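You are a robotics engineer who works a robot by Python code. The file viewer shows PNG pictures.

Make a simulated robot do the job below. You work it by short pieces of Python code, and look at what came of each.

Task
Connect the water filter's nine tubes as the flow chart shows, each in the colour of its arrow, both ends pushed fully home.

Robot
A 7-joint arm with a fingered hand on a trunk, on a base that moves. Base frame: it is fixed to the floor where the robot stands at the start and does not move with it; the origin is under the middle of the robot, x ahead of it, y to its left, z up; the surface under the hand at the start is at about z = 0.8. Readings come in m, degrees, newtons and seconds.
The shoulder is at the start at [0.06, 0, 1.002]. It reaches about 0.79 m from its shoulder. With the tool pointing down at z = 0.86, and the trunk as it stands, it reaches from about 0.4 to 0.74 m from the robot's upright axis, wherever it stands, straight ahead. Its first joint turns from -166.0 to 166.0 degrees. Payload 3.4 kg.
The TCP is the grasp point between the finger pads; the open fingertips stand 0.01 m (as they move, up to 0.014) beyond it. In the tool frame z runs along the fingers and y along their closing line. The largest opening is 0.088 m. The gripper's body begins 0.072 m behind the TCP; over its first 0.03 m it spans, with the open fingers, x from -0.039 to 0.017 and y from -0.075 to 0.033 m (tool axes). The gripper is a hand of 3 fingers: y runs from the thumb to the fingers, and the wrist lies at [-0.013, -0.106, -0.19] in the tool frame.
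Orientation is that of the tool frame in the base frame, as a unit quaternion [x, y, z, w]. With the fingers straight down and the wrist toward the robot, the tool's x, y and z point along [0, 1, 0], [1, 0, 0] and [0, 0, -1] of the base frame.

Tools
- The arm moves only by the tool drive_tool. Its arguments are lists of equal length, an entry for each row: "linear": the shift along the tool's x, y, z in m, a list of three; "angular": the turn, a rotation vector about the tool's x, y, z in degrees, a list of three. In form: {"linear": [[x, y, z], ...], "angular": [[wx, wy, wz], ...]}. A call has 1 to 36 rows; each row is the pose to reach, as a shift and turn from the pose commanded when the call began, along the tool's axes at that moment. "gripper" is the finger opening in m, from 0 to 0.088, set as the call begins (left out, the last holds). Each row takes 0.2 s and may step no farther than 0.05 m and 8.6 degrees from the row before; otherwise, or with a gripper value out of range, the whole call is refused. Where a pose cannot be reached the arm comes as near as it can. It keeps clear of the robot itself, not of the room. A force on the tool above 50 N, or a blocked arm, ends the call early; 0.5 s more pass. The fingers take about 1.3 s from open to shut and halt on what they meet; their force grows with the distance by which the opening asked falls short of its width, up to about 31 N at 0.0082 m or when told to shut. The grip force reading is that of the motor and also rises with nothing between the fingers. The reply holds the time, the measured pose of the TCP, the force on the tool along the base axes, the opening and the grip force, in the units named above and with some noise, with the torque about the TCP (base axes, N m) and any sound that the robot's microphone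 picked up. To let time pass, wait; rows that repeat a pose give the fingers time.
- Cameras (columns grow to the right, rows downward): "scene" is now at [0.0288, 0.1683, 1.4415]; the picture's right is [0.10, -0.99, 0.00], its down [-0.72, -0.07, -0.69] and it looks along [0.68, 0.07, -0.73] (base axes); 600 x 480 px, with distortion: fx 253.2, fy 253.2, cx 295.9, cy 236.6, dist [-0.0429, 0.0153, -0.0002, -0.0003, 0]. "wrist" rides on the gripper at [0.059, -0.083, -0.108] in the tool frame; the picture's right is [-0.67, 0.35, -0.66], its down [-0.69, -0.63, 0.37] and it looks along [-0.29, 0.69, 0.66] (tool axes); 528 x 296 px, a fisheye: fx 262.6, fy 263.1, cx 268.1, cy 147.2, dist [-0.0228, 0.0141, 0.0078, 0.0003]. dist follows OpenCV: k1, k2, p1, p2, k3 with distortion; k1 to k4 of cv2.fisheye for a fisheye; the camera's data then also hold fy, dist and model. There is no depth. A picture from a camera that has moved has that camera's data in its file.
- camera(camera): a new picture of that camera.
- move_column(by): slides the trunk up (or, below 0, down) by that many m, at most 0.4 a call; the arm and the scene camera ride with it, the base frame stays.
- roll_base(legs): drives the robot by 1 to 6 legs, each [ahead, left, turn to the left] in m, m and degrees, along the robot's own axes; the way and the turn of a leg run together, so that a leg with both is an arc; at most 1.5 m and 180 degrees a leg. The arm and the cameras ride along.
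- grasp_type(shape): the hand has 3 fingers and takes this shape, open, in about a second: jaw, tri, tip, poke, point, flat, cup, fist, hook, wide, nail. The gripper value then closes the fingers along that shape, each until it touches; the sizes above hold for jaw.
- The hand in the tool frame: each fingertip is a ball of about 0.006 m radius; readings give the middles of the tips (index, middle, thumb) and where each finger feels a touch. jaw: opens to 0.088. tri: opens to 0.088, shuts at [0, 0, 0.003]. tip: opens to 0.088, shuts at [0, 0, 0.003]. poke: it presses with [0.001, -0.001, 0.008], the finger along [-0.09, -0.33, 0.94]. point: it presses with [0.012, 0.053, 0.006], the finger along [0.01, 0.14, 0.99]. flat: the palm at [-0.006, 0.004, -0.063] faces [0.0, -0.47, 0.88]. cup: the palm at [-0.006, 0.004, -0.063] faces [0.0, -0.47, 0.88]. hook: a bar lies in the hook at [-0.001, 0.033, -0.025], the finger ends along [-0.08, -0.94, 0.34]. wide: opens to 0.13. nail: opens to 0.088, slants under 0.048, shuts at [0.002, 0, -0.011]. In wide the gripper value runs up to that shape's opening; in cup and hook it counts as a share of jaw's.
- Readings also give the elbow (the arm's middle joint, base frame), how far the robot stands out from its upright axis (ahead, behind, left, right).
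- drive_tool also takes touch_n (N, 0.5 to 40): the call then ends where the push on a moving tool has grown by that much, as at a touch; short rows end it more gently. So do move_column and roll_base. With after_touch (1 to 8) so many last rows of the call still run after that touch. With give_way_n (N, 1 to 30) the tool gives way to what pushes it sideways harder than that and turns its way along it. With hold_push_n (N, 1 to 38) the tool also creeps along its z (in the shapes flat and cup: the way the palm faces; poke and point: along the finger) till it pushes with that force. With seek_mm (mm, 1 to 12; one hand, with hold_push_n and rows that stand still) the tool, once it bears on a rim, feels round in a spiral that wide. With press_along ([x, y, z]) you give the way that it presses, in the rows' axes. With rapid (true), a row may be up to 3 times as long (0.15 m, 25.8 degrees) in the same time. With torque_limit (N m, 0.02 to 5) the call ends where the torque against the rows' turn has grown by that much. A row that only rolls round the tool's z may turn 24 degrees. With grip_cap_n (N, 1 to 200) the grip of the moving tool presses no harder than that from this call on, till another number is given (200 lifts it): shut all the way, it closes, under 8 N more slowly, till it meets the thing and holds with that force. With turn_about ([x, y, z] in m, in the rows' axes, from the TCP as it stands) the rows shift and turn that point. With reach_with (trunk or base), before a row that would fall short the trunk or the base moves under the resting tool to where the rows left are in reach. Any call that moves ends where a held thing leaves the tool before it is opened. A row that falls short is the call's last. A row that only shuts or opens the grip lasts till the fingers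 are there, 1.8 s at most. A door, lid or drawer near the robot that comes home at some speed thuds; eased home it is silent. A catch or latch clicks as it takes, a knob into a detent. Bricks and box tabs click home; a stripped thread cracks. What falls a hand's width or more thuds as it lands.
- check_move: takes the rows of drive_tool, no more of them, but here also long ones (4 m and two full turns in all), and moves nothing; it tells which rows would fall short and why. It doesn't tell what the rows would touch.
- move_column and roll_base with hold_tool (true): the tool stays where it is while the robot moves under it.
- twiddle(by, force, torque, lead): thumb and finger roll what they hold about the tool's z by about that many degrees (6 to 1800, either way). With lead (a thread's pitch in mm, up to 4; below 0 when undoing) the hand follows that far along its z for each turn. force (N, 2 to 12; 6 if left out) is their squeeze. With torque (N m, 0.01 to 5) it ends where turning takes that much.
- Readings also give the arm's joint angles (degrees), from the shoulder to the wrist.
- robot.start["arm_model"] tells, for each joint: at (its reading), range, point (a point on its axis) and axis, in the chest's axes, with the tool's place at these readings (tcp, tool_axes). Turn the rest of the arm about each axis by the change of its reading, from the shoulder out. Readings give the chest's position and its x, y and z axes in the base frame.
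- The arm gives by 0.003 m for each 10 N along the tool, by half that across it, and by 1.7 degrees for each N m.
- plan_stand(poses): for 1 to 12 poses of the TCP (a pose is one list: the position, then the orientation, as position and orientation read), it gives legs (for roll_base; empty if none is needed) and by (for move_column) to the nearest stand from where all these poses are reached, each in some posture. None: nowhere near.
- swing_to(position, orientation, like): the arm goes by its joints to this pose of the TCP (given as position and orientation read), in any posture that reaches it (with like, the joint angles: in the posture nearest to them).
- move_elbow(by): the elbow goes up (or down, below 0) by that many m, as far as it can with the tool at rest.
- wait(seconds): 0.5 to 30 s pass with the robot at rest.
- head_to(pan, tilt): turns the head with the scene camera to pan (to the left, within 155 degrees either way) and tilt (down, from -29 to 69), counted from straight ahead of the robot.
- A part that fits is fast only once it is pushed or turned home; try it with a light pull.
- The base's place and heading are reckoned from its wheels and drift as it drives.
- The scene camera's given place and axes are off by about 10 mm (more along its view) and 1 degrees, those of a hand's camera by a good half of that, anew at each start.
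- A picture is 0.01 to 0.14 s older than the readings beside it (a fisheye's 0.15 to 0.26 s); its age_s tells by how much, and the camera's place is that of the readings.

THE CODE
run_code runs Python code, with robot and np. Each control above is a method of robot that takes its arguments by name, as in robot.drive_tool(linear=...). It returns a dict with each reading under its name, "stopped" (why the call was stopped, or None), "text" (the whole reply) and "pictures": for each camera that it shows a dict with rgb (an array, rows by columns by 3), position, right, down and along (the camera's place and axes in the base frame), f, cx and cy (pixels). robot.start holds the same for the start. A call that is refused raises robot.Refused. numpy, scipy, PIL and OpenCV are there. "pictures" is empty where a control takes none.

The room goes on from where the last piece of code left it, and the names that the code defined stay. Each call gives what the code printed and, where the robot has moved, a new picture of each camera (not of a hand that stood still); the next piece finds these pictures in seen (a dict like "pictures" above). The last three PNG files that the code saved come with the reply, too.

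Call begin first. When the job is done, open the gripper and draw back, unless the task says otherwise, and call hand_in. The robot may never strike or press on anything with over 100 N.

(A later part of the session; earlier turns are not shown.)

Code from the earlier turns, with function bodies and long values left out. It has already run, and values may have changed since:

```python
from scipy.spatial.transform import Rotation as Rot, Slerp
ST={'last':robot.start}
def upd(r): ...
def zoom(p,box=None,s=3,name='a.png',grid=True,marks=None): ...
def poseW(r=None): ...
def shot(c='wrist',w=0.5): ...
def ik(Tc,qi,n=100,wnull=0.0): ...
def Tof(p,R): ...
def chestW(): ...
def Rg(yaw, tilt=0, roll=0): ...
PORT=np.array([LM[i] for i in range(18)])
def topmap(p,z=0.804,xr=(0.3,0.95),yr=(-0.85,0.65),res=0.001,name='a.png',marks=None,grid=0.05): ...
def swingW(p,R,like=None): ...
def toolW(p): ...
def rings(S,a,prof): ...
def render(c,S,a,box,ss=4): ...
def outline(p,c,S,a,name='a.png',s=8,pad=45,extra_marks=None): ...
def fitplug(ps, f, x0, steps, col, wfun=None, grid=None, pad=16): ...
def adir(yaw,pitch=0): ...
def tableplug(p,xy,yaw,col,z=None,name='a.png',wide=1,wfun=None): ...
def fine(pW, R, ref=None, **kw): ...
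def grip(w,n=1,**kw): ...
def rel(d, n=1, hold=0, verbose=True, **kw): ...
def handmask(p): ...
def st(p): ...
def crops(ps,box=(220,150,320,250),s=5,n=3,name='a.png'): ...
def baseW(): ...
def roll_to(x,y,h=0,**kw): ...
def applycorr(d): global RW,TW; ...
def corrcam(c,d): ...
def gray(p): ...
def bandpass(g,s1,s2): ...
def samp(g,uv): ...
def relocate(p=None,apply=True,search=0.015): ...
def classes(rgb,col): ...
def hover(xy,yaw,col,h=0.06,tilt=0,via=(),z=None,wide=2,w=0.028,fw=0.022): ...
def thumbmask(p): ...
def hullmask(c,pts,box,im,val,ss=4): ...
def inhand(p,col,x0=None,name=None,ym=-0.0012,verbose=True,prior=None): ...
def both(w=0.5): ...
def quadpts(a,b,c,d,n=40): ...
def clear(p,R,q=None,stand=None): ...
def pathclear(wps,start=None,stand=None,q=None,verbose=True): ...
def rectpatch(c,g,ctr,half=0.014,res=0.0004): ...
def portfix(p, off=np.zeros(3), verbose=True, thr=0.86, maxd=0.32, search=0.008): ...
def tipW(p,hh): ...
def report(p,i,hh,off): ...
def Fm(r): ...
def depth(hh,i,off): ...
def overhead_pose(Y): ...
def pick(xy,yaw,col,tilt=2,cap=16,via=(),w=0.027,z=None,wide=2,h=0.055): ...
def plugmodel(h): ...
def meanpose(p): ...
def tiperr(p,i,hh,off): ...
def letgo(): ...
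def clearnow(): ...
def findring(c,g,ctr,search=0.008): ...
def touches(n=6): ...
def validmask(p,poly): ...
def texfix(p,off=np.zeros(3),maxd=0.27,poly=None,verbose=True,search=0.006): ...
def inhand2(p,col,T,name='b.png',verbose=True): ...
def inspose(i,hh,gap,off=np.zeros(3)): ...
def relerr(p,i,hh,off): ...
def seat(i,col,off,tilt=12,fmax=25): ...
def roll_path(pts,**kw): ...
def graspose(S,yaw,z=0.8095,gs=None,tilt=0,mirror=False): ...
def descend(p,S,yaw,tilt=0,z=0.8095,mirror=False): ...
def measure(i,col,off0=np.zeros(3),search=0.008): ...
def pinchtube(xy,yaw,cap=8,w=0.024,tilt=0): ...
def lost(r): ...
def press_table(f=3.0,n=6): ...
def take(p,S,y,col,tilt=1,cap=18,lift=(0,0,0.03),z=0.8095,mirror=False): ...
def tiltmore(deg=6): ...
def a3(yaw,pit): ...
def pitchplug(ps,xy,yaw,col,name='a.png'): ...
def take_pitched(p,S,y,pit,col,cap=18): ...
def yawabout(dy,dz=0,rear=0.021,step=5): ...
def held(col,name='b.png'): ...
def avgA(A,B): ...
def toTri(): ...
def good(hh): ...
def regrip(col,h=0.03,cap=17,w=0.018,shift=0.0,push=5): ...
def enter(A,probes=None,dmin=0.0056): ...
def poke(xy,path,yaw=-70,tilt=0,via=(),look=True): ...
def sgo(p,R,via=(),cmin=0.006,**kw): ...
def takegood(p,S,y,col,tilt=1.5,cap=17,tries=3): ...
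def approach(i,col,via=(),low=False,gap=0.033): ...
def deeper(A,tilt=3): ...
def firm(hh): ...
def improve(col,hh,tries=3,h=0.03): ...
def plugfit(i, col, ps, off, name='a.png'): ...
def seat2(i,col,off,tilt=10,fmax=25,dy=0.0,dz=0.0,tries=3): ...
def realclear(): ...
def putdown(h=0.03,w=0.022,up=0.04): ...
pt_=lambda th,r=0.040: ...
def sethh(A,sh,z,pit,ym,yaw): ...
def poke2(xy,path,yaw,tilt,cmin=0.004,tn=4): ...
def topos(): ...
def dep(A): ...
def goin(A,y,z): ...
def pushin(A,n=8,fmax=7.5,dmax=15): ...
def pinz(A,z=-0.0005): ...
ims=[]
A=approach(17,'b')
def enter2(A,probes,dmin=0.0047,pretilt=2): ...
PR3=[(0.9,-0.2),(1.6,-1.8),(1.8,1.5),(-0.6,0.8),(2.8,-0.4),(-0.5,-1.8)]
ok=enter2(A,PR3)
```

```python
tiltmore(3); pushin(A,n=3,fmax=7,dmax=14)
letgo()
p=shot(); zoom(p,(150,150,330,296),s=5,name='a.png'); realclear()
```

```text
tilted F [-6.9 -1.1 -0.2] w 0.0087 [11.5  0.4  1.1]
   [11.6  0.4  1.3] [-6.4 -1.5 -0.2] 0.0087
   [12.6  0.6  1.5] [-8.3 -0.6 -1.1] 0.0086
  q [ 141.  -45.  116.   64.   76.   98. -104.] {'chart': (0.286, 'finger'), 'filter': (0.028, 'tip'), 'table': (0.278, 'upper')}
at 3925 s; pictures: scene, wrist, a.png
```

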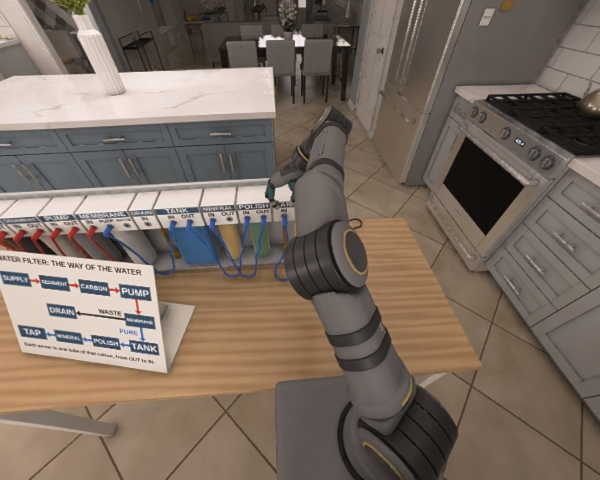

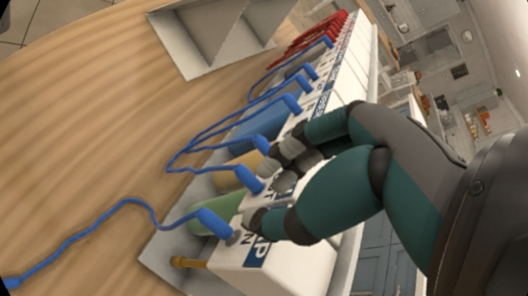

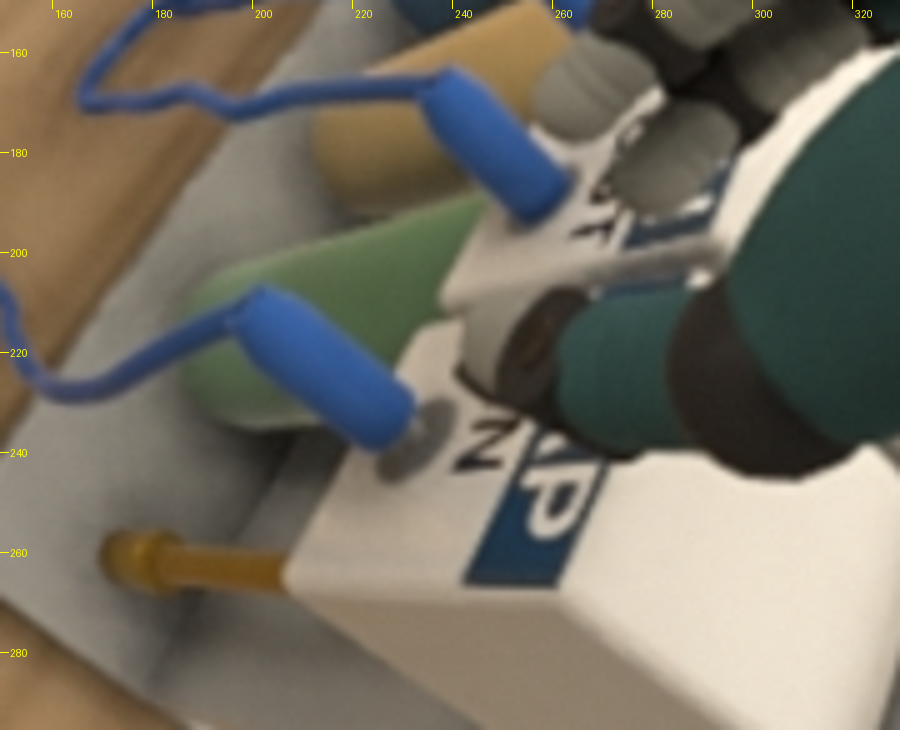

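```python
res=seat2(17,'b',A['off'],dy=0.0,dz=0.0003,fmax=25); realclear()
```

```text
tips [[0.4, 2.6, 3.8], [0.5, -5.6, 3.1]]
  texfix mm [-0.8 -1.   0.2] n 1366 rms 0.30
  to axis [  0.5   2.3 -19.4]
  contact at [-46.    1.3   0.2] touch
1.0:3/0/0  1.5:6/0/1  1.0:9/0/0  1.6:9/1/0  2.5:11/1/0  2.9:12/1/-0  5.5:14/1/1  7.1:11/1/0  8.0:11/1/0 ['heard: snap'] 8.0:10/0/0  8.6:10/-0/-0  8.8:12/1/-0  9.1:15/0/-0  9.1:16/1/-0  8.7:18/0/1  9.0:23/0/0  9.2:25/1/1  
  F [-25.4   0.6   0.9] SNAP
  q [ 132.  -40.  112.   76.   74.   91. -111.] {'chart': (0.28, 'finger'), 'filter': (0.035, 'tip'), 'table': (0.285, 'upper')}
at 3959 s; pictures: scene, wrist, c.png
```

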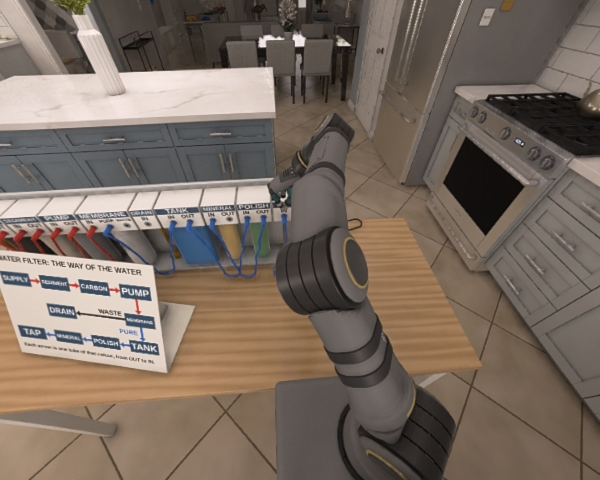

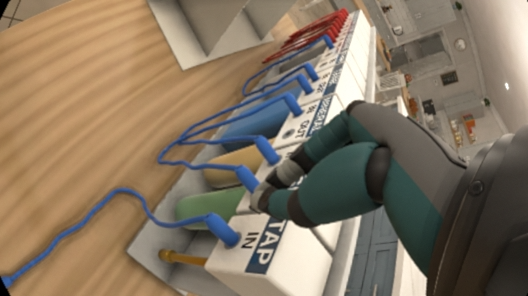

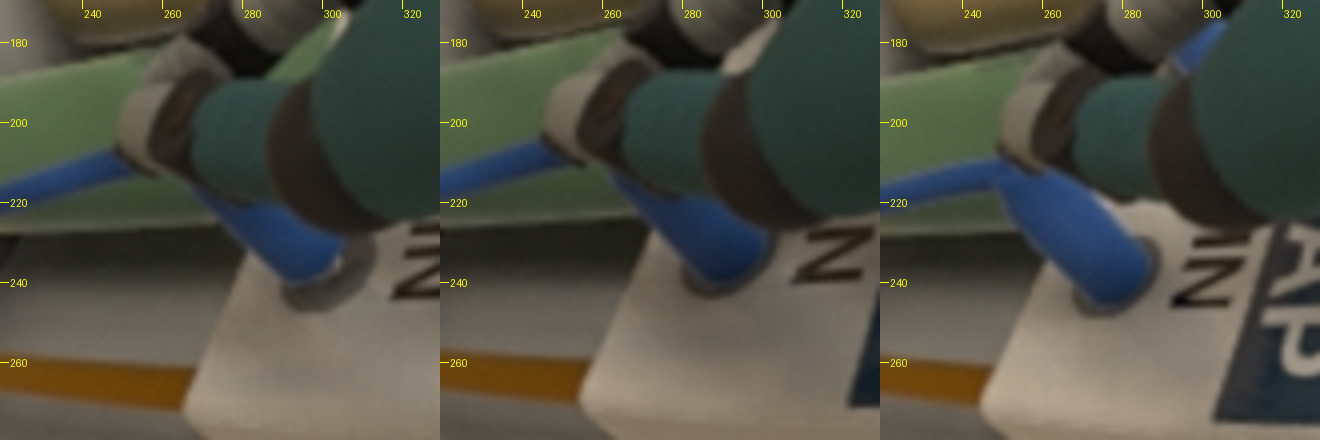

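```python
toTri()
sgo(np.array([0.60,-0.40,1.17]),Rg(0,0),hold=1,verbose=False); realclear()
r=roll_to(0.05,-0.58,0,touch_n=8); realclear()
P,R=poseW(); print(P)
Si=np.linalg.inv(chestW()); qc=np.array(ST['last']['joint angles'])
for g in ([95,-12,85,78,55,95,-105.],[65,15,70,78,25,88,-85.],[50,32,78,75,3,85,-68.]):
    q1,e=ik(Si@Tof(P,R),np.array(g),n=100); print(q1.round(0))
    try: swingW(P,R,like=q1)
    except robot.Refused as ex: print(ex)
realclear(); p=relocate()
topmap(p,z=0.804,xr=(0.40,0.95),yr=(-0.80,-0.2),res=0.0007,name='a.png')
```

```text
q [ 132.  -29.  105.   76.   64.  107. -104.] {'chart': (0.339, 'finger'), 'filter': (0.14, 'tip'), 'table': (0.365, 'upper')}
base [ 0.0471 -0.5793 -0.0992] stopped None [] w 0.0229
  q [ 132.  -29.  105.   76.   64.  107. -104.] {'chart': (0.423, 'finger'), 'filter': (0.25, 'tip'), 'table': (0.377, 'thumb')}
[ 0.4991 -0.4947  1.1719]
[ 132.  -27.  107.   76.   62.  106. -103.]
t=3967.7 p=[ 0.6534 -0.2605  1.1718] F=[-0.1, -0.5, -0.3] w=0.0229 ff=0.1 q=[132.7, -27.9, 107.1, 75.4, 62.9, 106.5, -103.7] stopped=None []
[ 51.  24.  66.  76.  14.  85. -78.]
t=3970.3 p=[ 0.6537 -0.2609  1.1721] F=[0.0, -0.2, 0.3] w=0.0229 ff=0.2 q=[51.2, 25.2, 67.5, 75.4, 13.4, 85.5, -77.6] stopped=None []
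[ 56.  31.  80.  76.   4.  84. -71.]
t=3971.3 p=[ 0.6531 -0.2609  1.1722] F=[0.7, 0.4, -0.4] w=0.0229 ff=0.1 q=[55.0, 30.8, 78.0, 75.6, 4.9, 84.7, -72.2] stopped=None []
  q [ 55.  31.  78.  76.   5.  85. -72.] {'chart': (0.423, 'finger'), 'filter': (0.25, 'tip'), 'table': (0.378, 'thumb')}
relocate [ 0.0018  0.0009 -0.1007] scores [0.92 0.87 0.95 0.97 0.97 0.95 0.91 0.93 0.89 0.   0.   0.  ]
base [ 0.0489 -0.5792 -0.1999]
at 3972 s; pictures: scene, wrist, a.png
```

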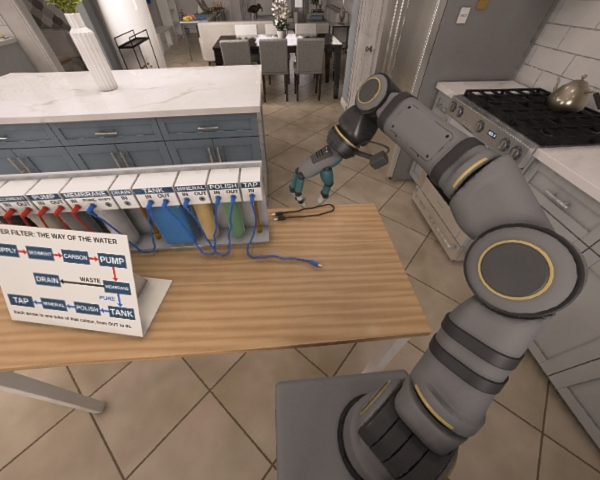

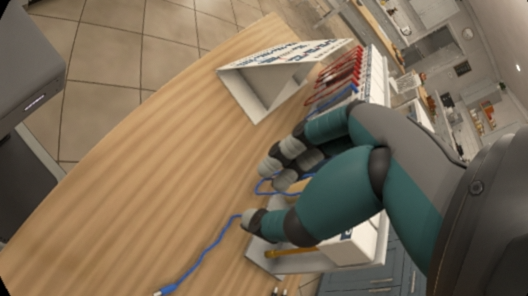

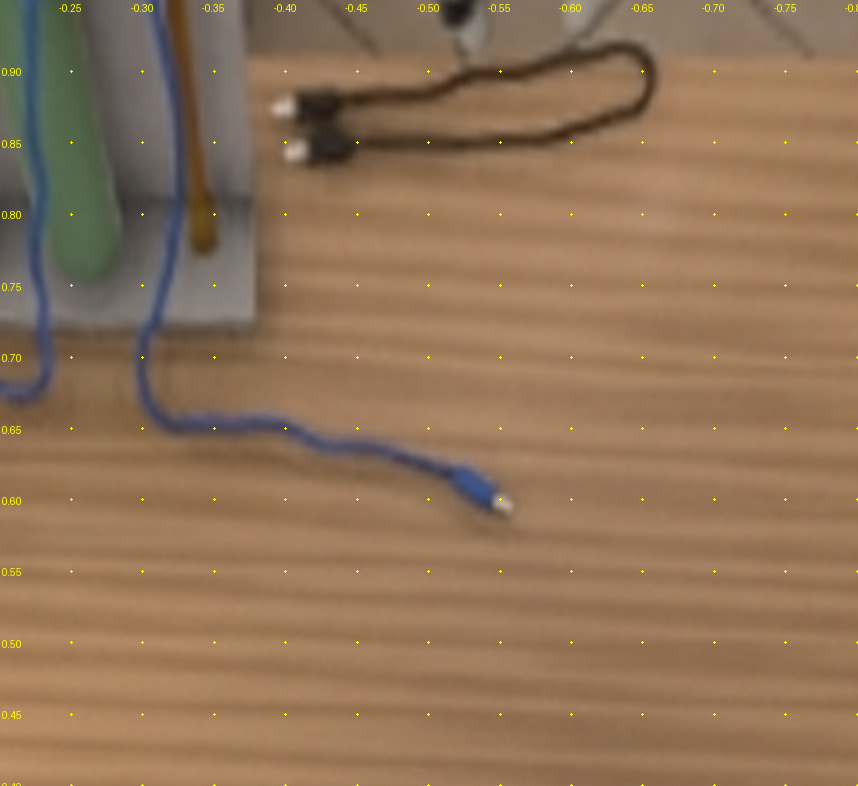

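```python
sgo(np.array([0.62,-0.52,0.90]),Rg(-25,0),hold=1,verbose=False); realclear()
p=shot(); S,y=tableplug(p,(0.601,-0.546),-122,'b',wide=3,wfun=handmask,name='c.png')
rear=S-0.033*adir(y); print(rear)
s0=rear[:2]-0.022*adir(-108)[:2]+0.016*adir(-18)[:2]
pa=poke2(s0,[s0+0.045*adir(165)[:2],s0+0.088*adir(168)[:2]],yaw=-25,tilt=0,cmin=0.008)
```

```text
q [ 38.  56.  51.  81.  -7.  43. -69.] {'chart': (0.448, 'finger'), 'filter': (0.14, 'finger'), 'table': (0.107, 'thumb')}
plug [ 0.5994 -0.5451  0.8063] yaw -124.3 loss 221.3
[ 0.618  -0.5179  0.8063]
clear {'chart': (np.float64(0.423), 'finger', [0.55, -0.49, 0.81]), 'filter': (np.float64(0.1), 'finger', [0.64, -0.5, 0.81]), 'table': (np.float64(0.014), 'thumb', [0.55, -0.49, 0.81])} ik err 0.000 margin 47 [ 39.  60.  48. 100. -10.  22. -70.]
t=3981.4 W=[ 0.6427 -0.5048  0.809 ] F=[0.7 0.4 0.4] w=0.0001 ff=0.0 ["stopped in row 6: the force on the tool changed by as much as was asked; the commanded pose now lies on the row's line, as far along as the tool got"]
at 3990 s; pictures: scene, wrist, c.png, b.png, a.png
```

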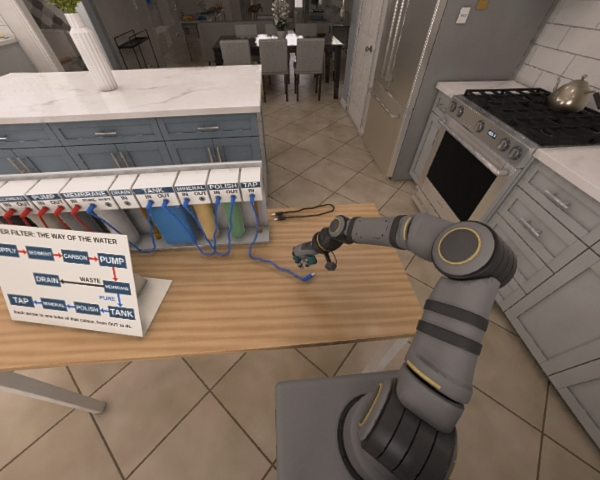

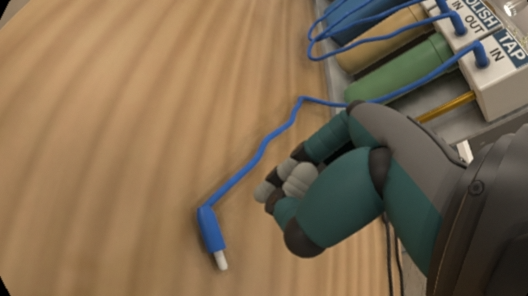

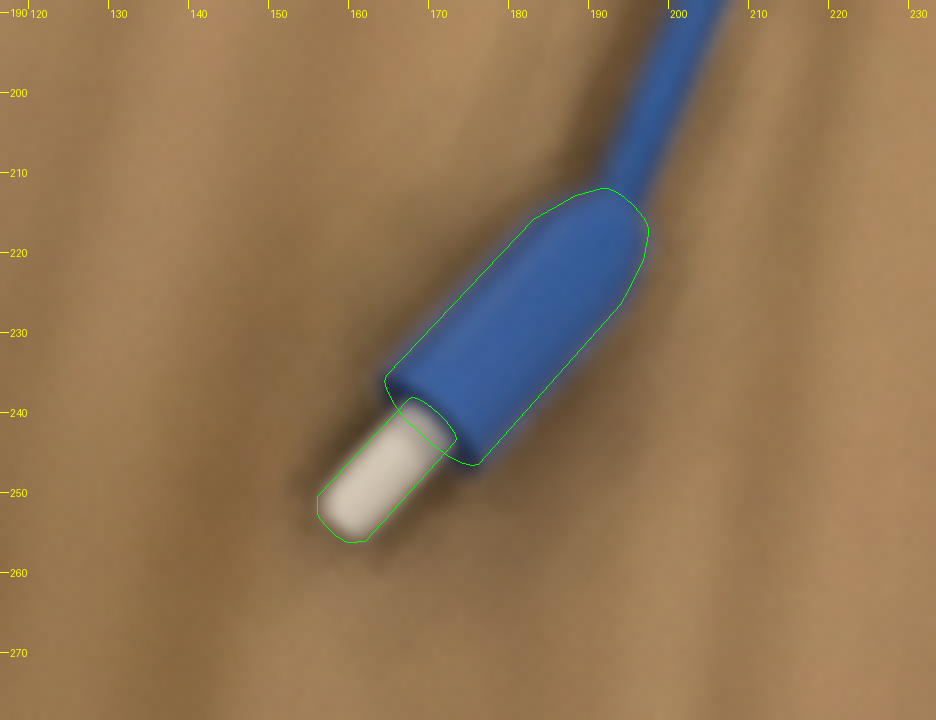

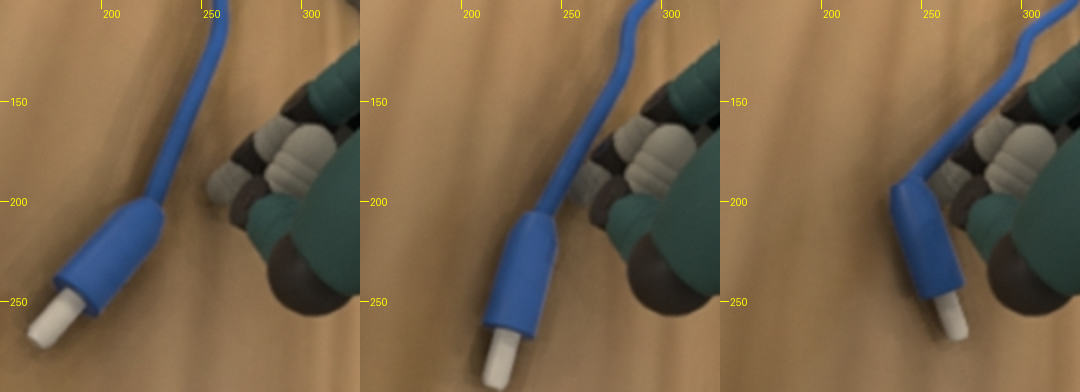

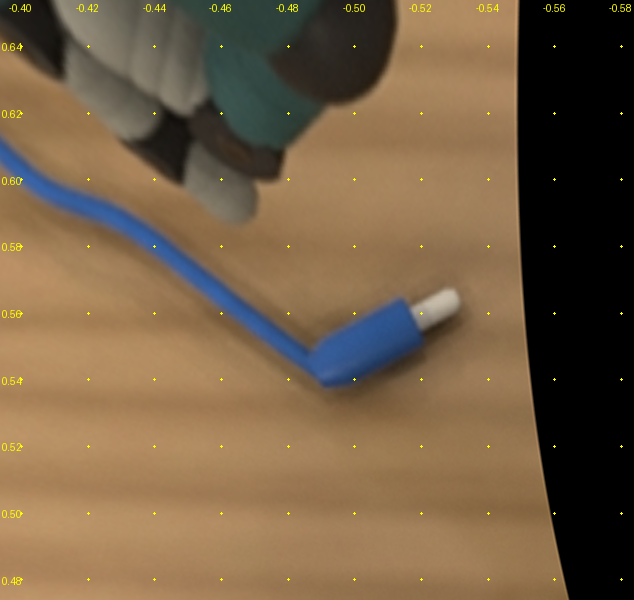

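```python
upd(robot.grasp_type(shape='tri')); upd(robot.drive_tool(linear=[[0,0,0]],angular=[[0,0,0]],gripper=0.023))
p,S,y=hover((0.557,-0.516),-63,'b',h=0.045,tilt=1.5,w=0.023); realclear()
hh=take(p,S,y,'b',tilt=1.5,cap=17)
hh=improve('b',hh); realclear()
```

```text
t=3994.8 p=[ 0.721  -0.2663  0.8561] F=[0.4, -0.3, 0.2] w=0.0231 ff=0.0 q=[30.5, 35.6, 33.9, 116.1, 6.2, 0.3, -41.2] stopped=None err mm [-0.6 -0.9  1.6] deg 0.4 ["joints allow a turn about the tool's z of: [40.0, -170.0]"]
plug [ 0.5559 -0.5165  0.8063] yaw -61.2 loss 254.6
  q [ 30.  36.  34. 116.   6.   0. -41.] {'chart': (0.446, 'camera'), 'filter': (0.18, 'finger'), 'table': (0.061, 'thumb')}
{'chart': (0.434, 'camera'), 'filter': (0.164, 'finger'), 'table': (0.015, 'thumb')}
  lateral err [1.2 1.1] h 0.0127
t=3998.8 W=[ 0.5504 -0.5065  0.8102] F=[0.2 0.6 1.7] w=0.0232 ff=0.0 ['touch: [[0.0106, 0.0184, 0.0103], -, -]', "stopped in row 6: the force on the tool changed by as much as was asked; the commanded pose now lies on the row's line, as far along as the tool got"]
  on table z 0.8096 Fz 4.1 [[0.0105, 0.0177, 0.0104], None, None]
  t=4004.4 w=0.0071 ff=16.7 ti
  in hand: shoulder -12.1 z 4.1 pitch 2.6 kink 59 | touch y -1.7 z 2.6 yaw 2.6 pitch 0.4 tip [-28.   -2.9   4.1] loss 11
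  GRIP DOUBTFUL
  on table z 0.8104 Fz 3.7 [None, None, [0.0031, -0.0184, 0.01]]
  closed w 0.0082 [[0.0073, 0.0101, 0.0029], [-0.0079, 0.0087, 0.0029], [0.0005, -0.0108, 0.0016]]
  t=4016.7 w=0.0077 ff=17.2 ti
  in hand: shoulder -13.2 z 3.8 pitch 0.0 kink 63 | touch y -0.4 z 3.0 yaw 3.2 pitch 0.7 tip [-29.2  -2.    3.3] loss 12
  grip good
  on table z 0.8107 Fz 5.7 [[0.0099, 0.0151, 0.0103], None, None]
  closed w 0.0087 [[0.0082, 0.0094, 0.0027], [-0.008, 0.0088, 0.0033], [0.0004, -0.0122, 0.0015]]
  t=4028.2 w=0.0082 ff=17.1 ti
  in hand: shoulder -12.2 z 3.2 pitch -2.2 kink 65 | touch y -1.4 z 2.8 yaw 1.9 pitch -8.5 tip [-28.2  -2.4   1.4] loss 10
  grip good
  q [ 28.  37.  33. 118.   4.  -2. -40.] {'chart': (0.434, 'camera'), 'filter': (0.173, 'finger'), 'table': (0.047, 'thumb')}
at 4028 s; pictures: scene, wrist, a.png, b.png
```

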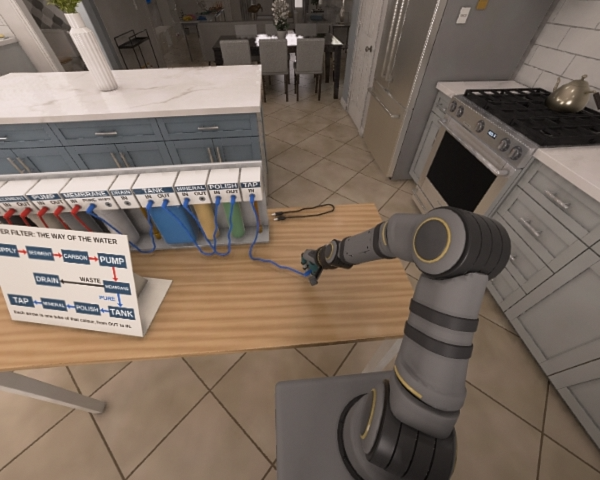

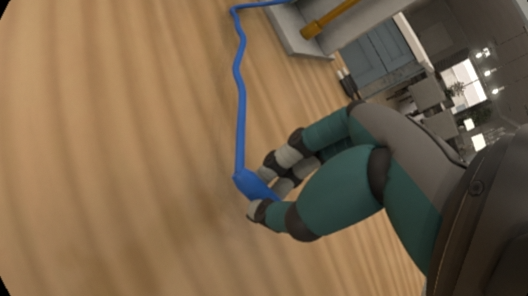

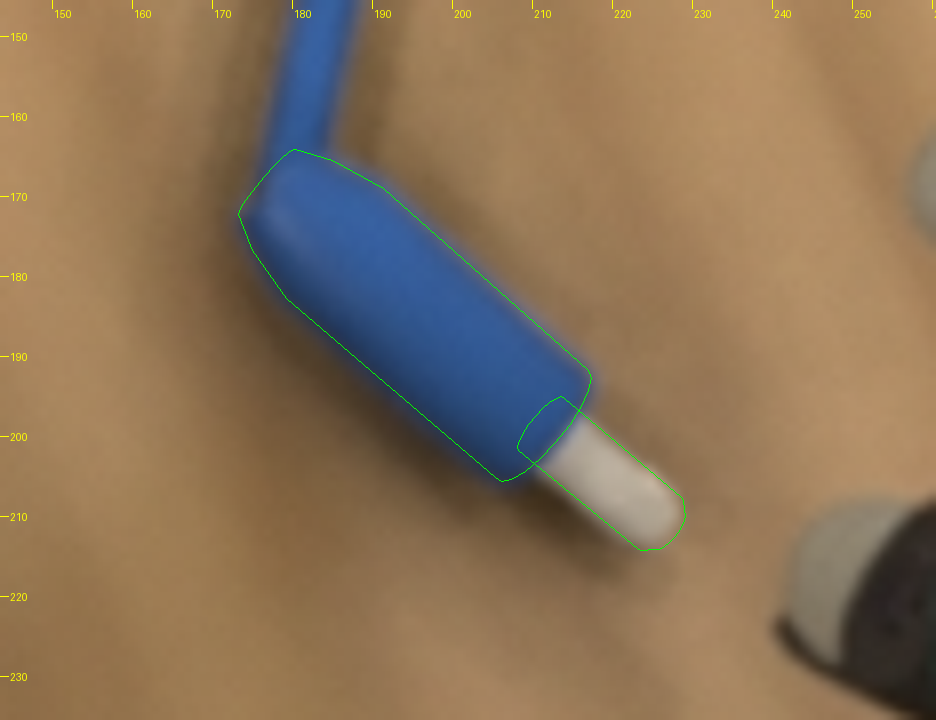

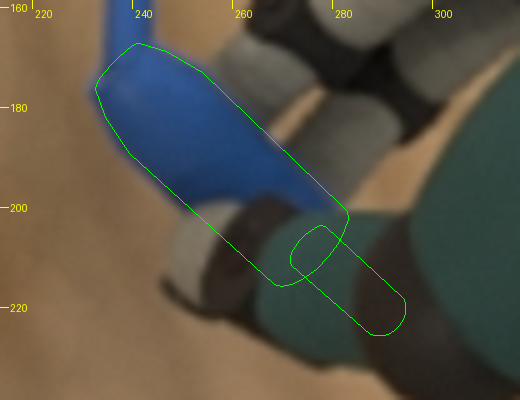

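```python
via=[(np.array([0.56,-0.485,0.90]),Rg(-58,1.5)),(np.array([0.56,-0.44,1.0]),Rg(-25,0))]
sgo(np.array([0.555,-0.40,1.075]),Rg(0,0),via=via,step=0.012,astep=5,hold=1,verbose=False); realclear()
hh0=held('b')
r=roll_to(0.06,-0.385,0,touch_n=8); realclear(); print(poseW()[0])
r=roll_to(0.12,-0.39,0,hold_tool=True); realclear()
r=roll_to(0.15,-0.39,0,touch_n=8); realclear(); p=relocate()
hh1=held('b')
A=approach(14,'b'); realclear()
print(A['off'],A['hh'],ST['last']['width'])
```

```text
q [ 27.  41.  60.  73.  -1.  69. -69.] {'chart': (0.306, 'finger'), 'filter': (0.151, 'finger'), 'table': (0.277, 'thumb')}
  t=4035.4 w=0.0080 ff=16.9 ti
  in hand: shoulder -13.1 z 3.5 pitch 2.0 kink -97 | touch y -1.4 z 2.8 yaw -1.4 pitch -6.0 tip [-29.1  -0.7   3.2] loss 21
base [ 0.0592 -0.3874 -0.1382] stopped None ['touch: [[0.0066, 0.006, 0.0033], [-0.0086, 0.0055, 0.002], [-0.0001, -0.008, 0.0019]]'] w 0.008
  q [ 27.  41.  60.  73.  -1.  69. -69.] {'chart': (0.12, 'finger'), 'filter': (0.139, 'finger'), 'table': (0.278, 'thumb')}
[ 0.5673 -0.208   1.0722]
base [ 0.1196 -0.3912 -0.0073] stopped None ['touch: [[0.0072, 0.0057, 0.0034], [-0.0082, 0.006, 0.0035], [-0.0004, -0.0083, 0.0022]]'] w 0.008
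  q [ 41.  29.  69.  92.   8.  62. -72.] {'chart': (0.12, 'finger'), 'filter': (0.14, 'finger'), 'table': (0.278, 'thumb')}
base [ 0.1511 -0.3897 -0.0818] stopped None ['touch: [[0.0069, 0.0056, 0.0043], [-0.0073, 0.0069, 0.0032], [0.0004, -0.0073, 0.002]]'] w 0.008
  q [ 41.  29.  69.  92.   8.  62. -72.] {'chart': (0.128, 'finger'), 'filter': (0.108, 'finger'), 'table': (0.278, 'thumb')}
relocate [ 0.001  -0.0005  0.0808] scores [0.49 0.34 0.35 0.96 0.97 0.95 0.88 0.92 0.93 0.93 0.89 0.  ]
base [ 0.1521 -0.3902 -0.001 ]
  t=4044.9 w=0.0080 ff=16.9 ti
  in hand: shoulder -12.8 z 3.2 pitch 3.3 kink -107 | touch y -1.6 z 2.7 yaw -1.1 pitch -6.7 tip [-28.7  -1.    3.4] loss 85
clear {'chart': (np.float64(0.134), 'finger', [0.62, -0.2, 1.08]), 'filter': (np.float64(0.043), 'palm', [0.66, -0.19, 1.03]), 'table': (np.float64(0.232), 'thumb', [0.66, -0.19, 1.03])} ik err 0.000 margin 44 [ 25.  44.  58.  77.  -2.  61. -70.]
  texfix mm [ 1.7 -1.3  0.2] n 1959 rms 0.34
  ring mm [ 1.7 -1.7  0.1] 0.94
  in hand: shoulder -12.9 z 3.6 pitch 0.4 kink -107 | touch y -1.1 z 3.0 yaw -0.6 pitch -7.1 tip [-28.9  -0.7   2.7] loss 252
  q [ 25.  44.  58.  78.  -1.  61. -70.] {'chart': (0.143, 'finger'), 'filter': (0.042, 'palm'), 'table': (0.23, 'thumb')}
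[ 0.0017 -0.0017  0.0001] {'S': array([-0.0129, -0.0009,  0.0029]), 'a': array([-0.9998,  0.011 , -0.0139]), 'x': array([  -0.0129,    0.0036,    0.3816, -106.631 ]), 'loss': np.float64(252.24285888671875)} 0.008
at 4049 s; pictures: scene, wrist, b.png, a.png
```

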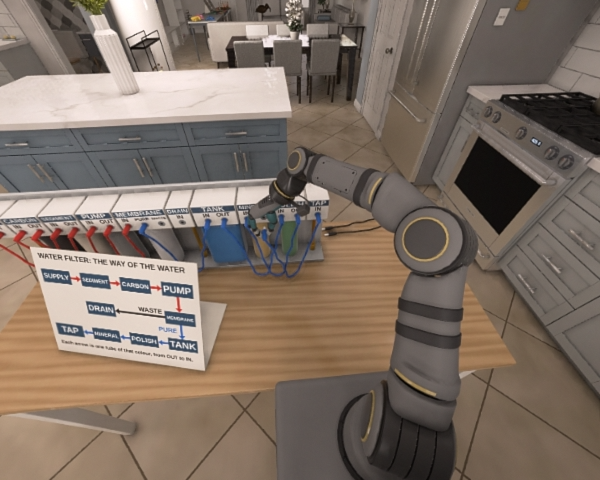

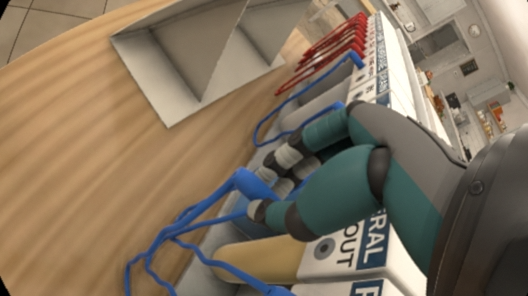

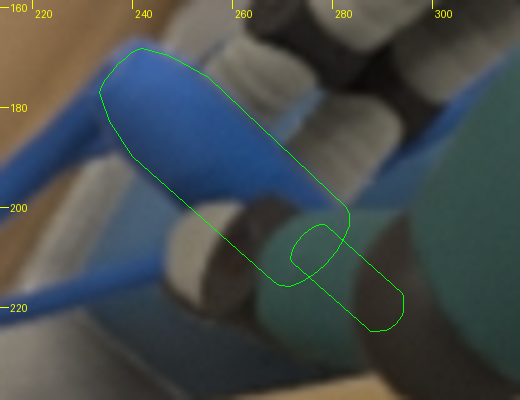

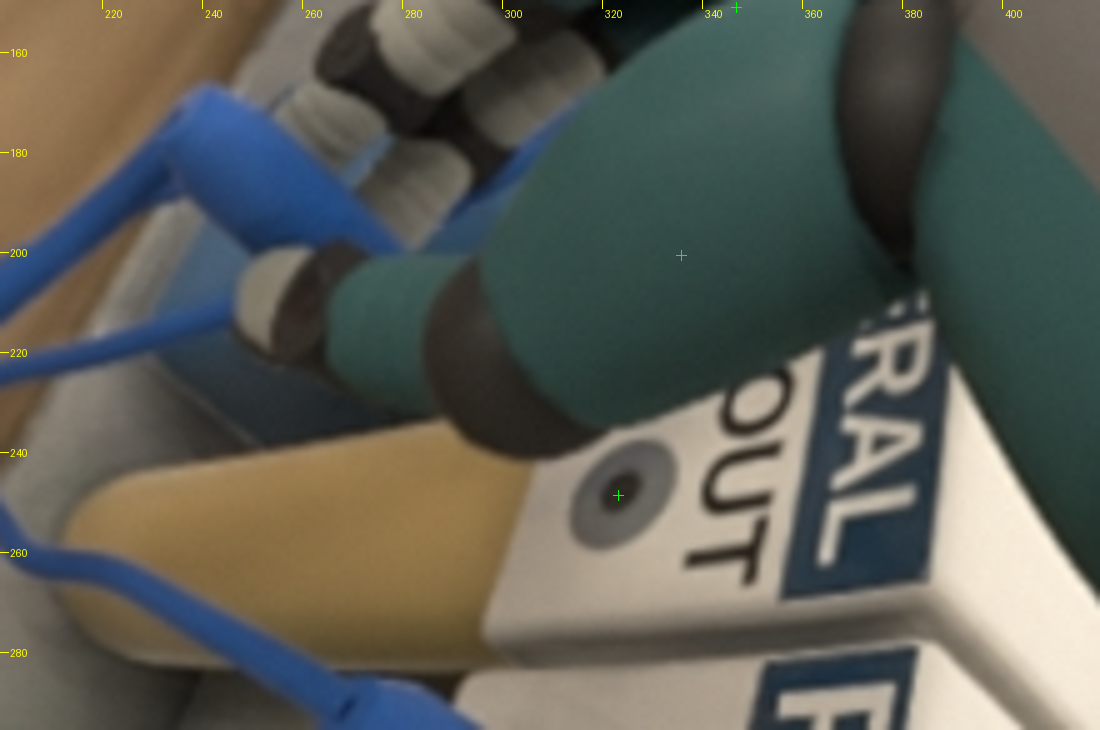

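```python
pinz(A,z=-0.0003)
sethh(A,-12.9,3.0,0.5,-1.3,-0.5)
PR3=[(0.8,-0.3),(0.4,1.4),(1.6,-1.8),(-1.0,-0.6),(2.4,0.8),(-0.5,-2.2)]
ok=enter2(A,PR3); print(ok)
```

```text
off [ 2.1 -1.4 -0.3]
[-28.8978  -1.0478   3.2522]
  probe (0.8, -0.3) [ 6.7  1.7 -0.6] [ 0.1  0.8 -0.3] 0.0076
  tilted F [-0.   0.7 -0.5] w 0.0071 [5.4 2.2 2. ]
   [7.7 2.1 0.8] [-2.1  1.8 -0.9] 0.0087
   [7.2 3.3 2.1] [-3.3  1.1 -0.9] 0.0076
   [9.7 3.1 1.2] [-4.3  0.9 -0.7] 0.0076
   [10.   3.2  0.8] [-4.7  1.  -0.7] 0.0074
   [10.6  3.1  0.4] [-3.3  1.1 -0.9] 0.0073
   [11.5  3.   1.3] [-4.2  0.2 -0.5] 0.0074
   [12.1  3.4 -0.2] [-6.8 -0.9 -1. ] 0.0074
   [12.5  3.5 -0.4] [-7.4 -0.6  0.2] 0.0074
  final [12.8  2.9  0.4]
True
at 4064 s; pictures: scene, wrist, b.png, c.png
```

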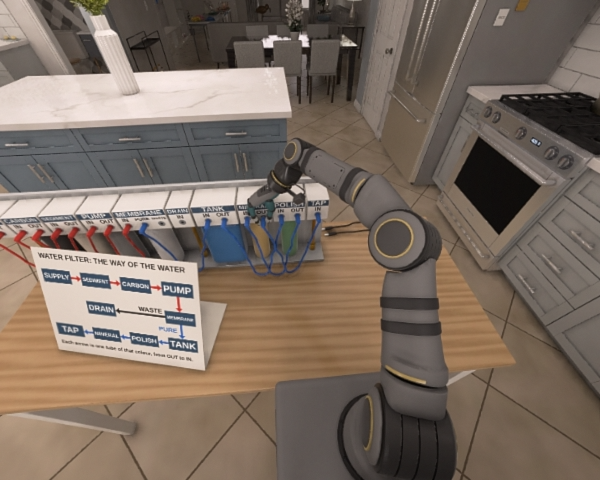

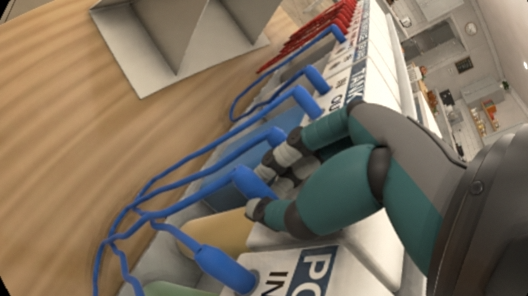

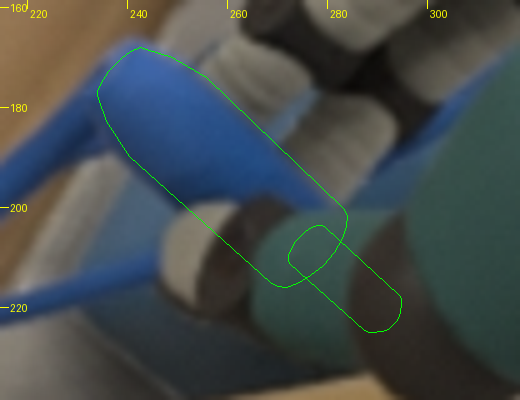

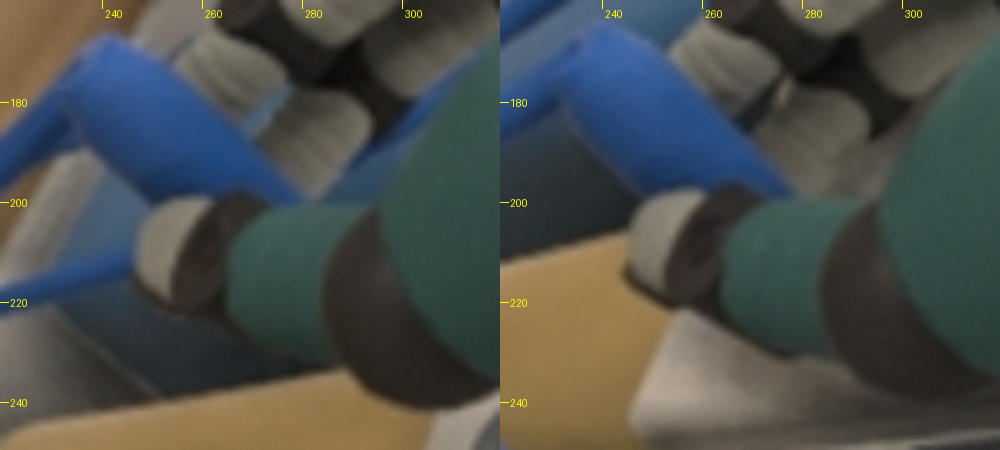

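```python
letgo()
p=shot(); zoom(p,(150,150,330,296),s=5,name='a.png')
res=seat2(14,'b',A['off'],dy=0.0,dz=0.0003,fmax=25)
```

```text
tips [[1.1, 3.6, 3.5], [-1.1, -4.7, 3.0]]
  texfix mm [ 2.4 -0.6  0.8] n 1143 rms 0.29
  to axis [ -0.6   0.8 -18.1]
  contact at [-47.    0.6   1.7] touch
1.7:2/-1/1  3.0:4/-2/1  3.4:6/-1/0  5.2:9/-1/0  5.4:11/-1/-0  5.5:11/-1/-0  4.3:13/-1/0  5.8:14/-1/-0  6.4:16/-1/0  9.3:11/-1/-0 ['heard: snap'] 9.5:11/-1/0  10.3:14/-1/-0  10.5:16/-1/-0  10.5:19/-3/-0  10.5:20/-2/0  10.7:24/-2/1  10.8:25/-2/0  
  F [-25.3  -2.3   0.2] SNAP
at 4107 s; pictures: scene, wrist, a.png, c.png
```

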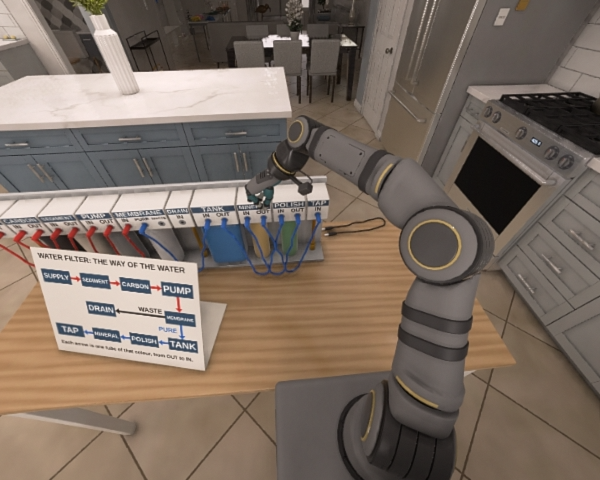

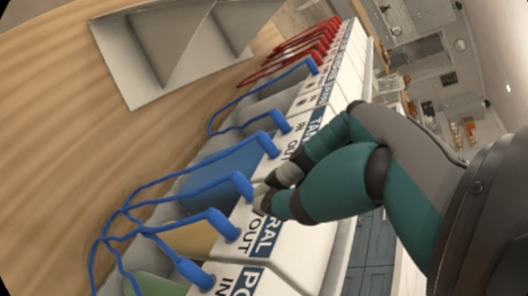

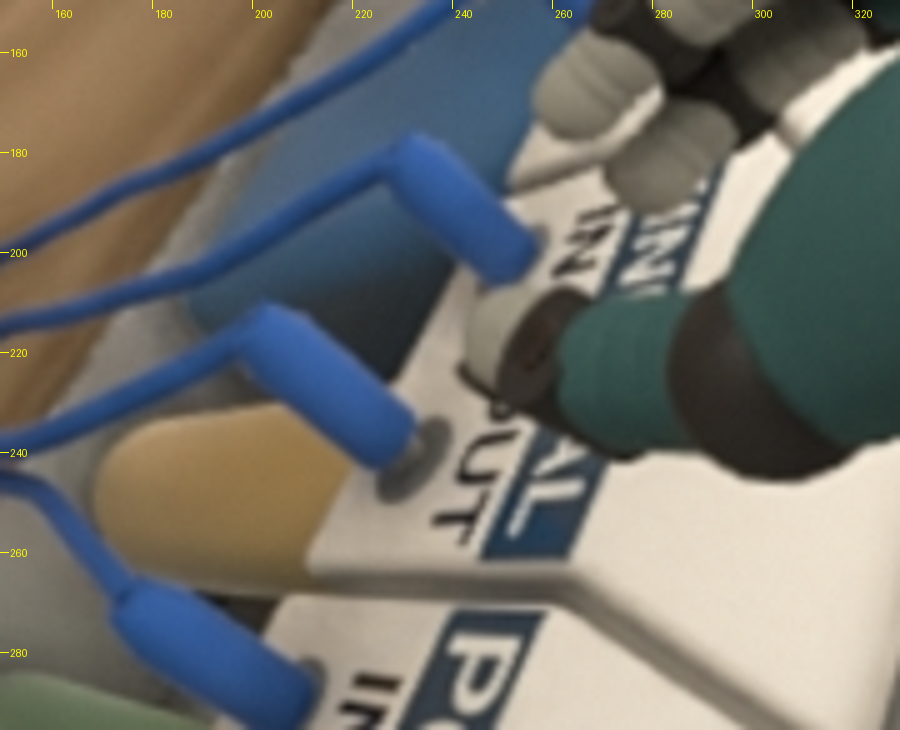

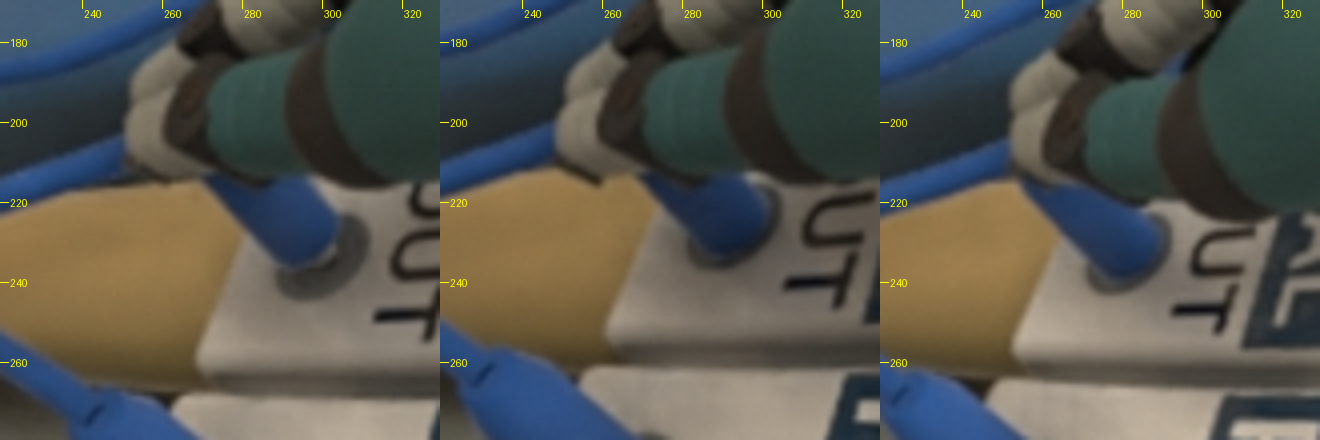

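```python
toTri()
sgo(np.array([0.64,-0.30,1.13]),Rg(0,0),hold=1,verbose=False)
r=roll_to(0.15,-0.49,0,touch_n=8); p=relocate(); realclear()
upd(robot.grasp_type(shape='poke'))
via=[(np.array([0.66,-0.55,1.05]),Rg(-30,0))]
pathclear(via+[(np.array([0.84,-0.58,0.89]),Rg(-95,0))])
sgo(np.array([0.84,-0.58,0.89]),Rg(-95,0),via=via,hold=1,verbose=False); realclear()
p=shot(); topmap(p,z=0.803,xr=(0.76,0.96),yr=(-0.70,-0.36),res=0.0003,name='a.png',grid=0.02)
```

```text
base [ 0.1516 -0.4906  0.0915] stopped None [] w 0.0241
relocate [-0.0001  0.0018 -0.141 ] scores [0.92 0.88 0.88 0.96 0.97 0.96 0.89 0.92 0.9  0.   0.   0.  ]
base [ 0.1502 -0.4892 -0.0547]
  q [ 41.  33.  60.  72.   8.  82. -78.] {'chart': (0.331, 'finger'), 'filter': (0.086, 'tip'), 'table': (0.292, 'upper')}
clear {'chart': (np.float64(0.347), 'finger', [0.64, -0.42, 1.12]), 'filter': (np.float64(0.081), 'tip', [0.64, -0.42, 1.12]), 'table': (np.float64(0.096), 'thumb', [0.84, -0.58, 0.89])} ik err 0.000 margin 36 [13. 57.  5. 59. -1. 26. -6.]
  q [12. 58.  4. 58.  0. 27. -7.] {'chart': (0.442, 'upper'), 'filter': (0.109, 'camera'), 'table': (0.096, 'thumb')}
at 4124 s; pictures: scene, wrist, a.png
```

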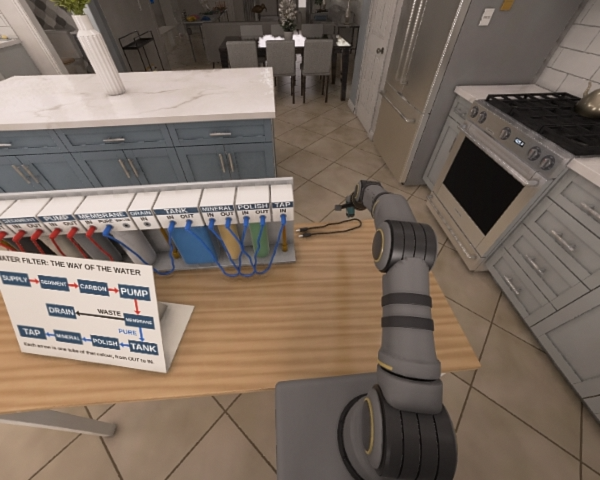

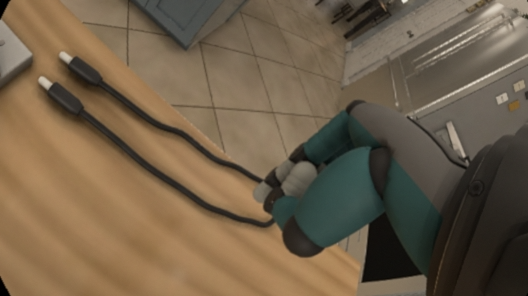

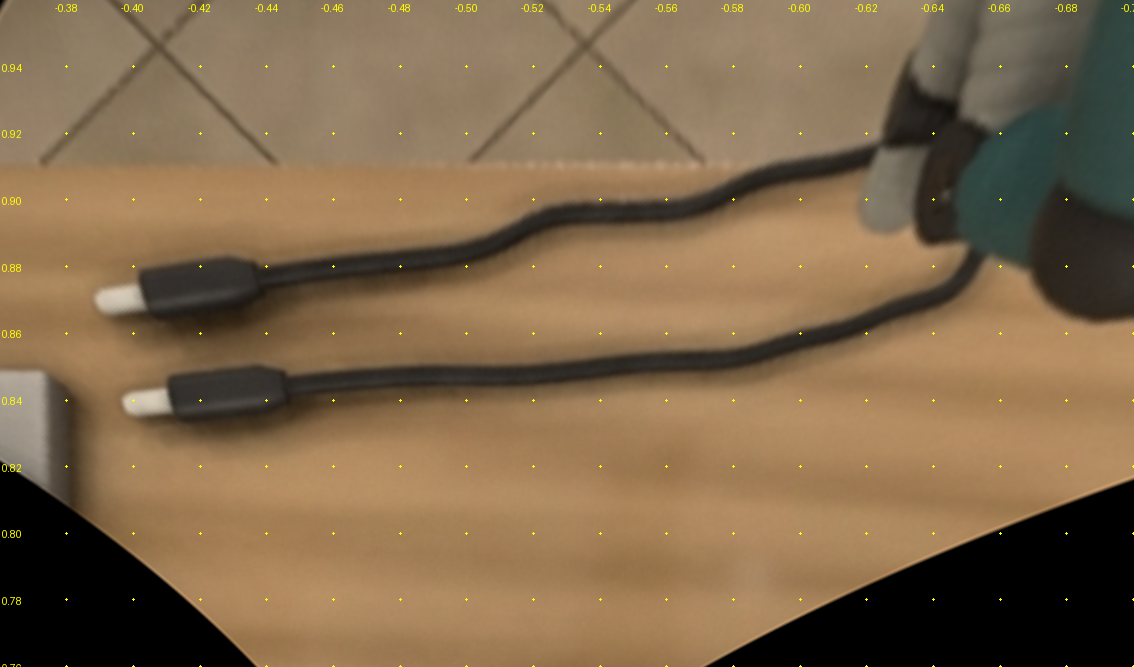

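```python
pa=poke2((0.882,-0.598),[(0.866,-0.64),(0.83,-0.68),(0.77,-0.715),(0.69,-0.73)],yaw=-95,tilt=0,cmin=0.008,tn=5); realclear()
ps=shot('scene'); topmap(ps,z=0.804,xr=(0.45,0.95),yr=(-0.83,-0.3),res=0.0007,name='c.png')
```

```text
clear {'chart': (np.float64(0.428), 'forearm', [0.88, -0.6, 0.81]), 'filter': (np.float64(0.113), 'camera', [0.86, -0.59, 0.87]), 'table': (np.float64(-0.026), 'forearm', [0.85, -0.66, 0.81])} ik err 0.575 margin 0 [ 15. 118.   9.   2.   5. 115. -21.]
t=4128.3 W=[ 0.8773 -0.5985  0.8159] F=[ 0.1  0.4 -0.1] w=0.0002 ff=0.0 ['out of reach, approached as far as the arm can: row 5 (row 5: the arm is stretched; short by 0.004 m and 0.0 degrees)']
  q [ 56.  44.  30.  94.   0.  14. -36.] {'chart': (0.512, 'upper'), 'filter': (0.285, 'camera'), 'table': (0.072, 'thumb')}
at 4146 s; pictures: scene, wrist, b.png, a.png, c.png
```

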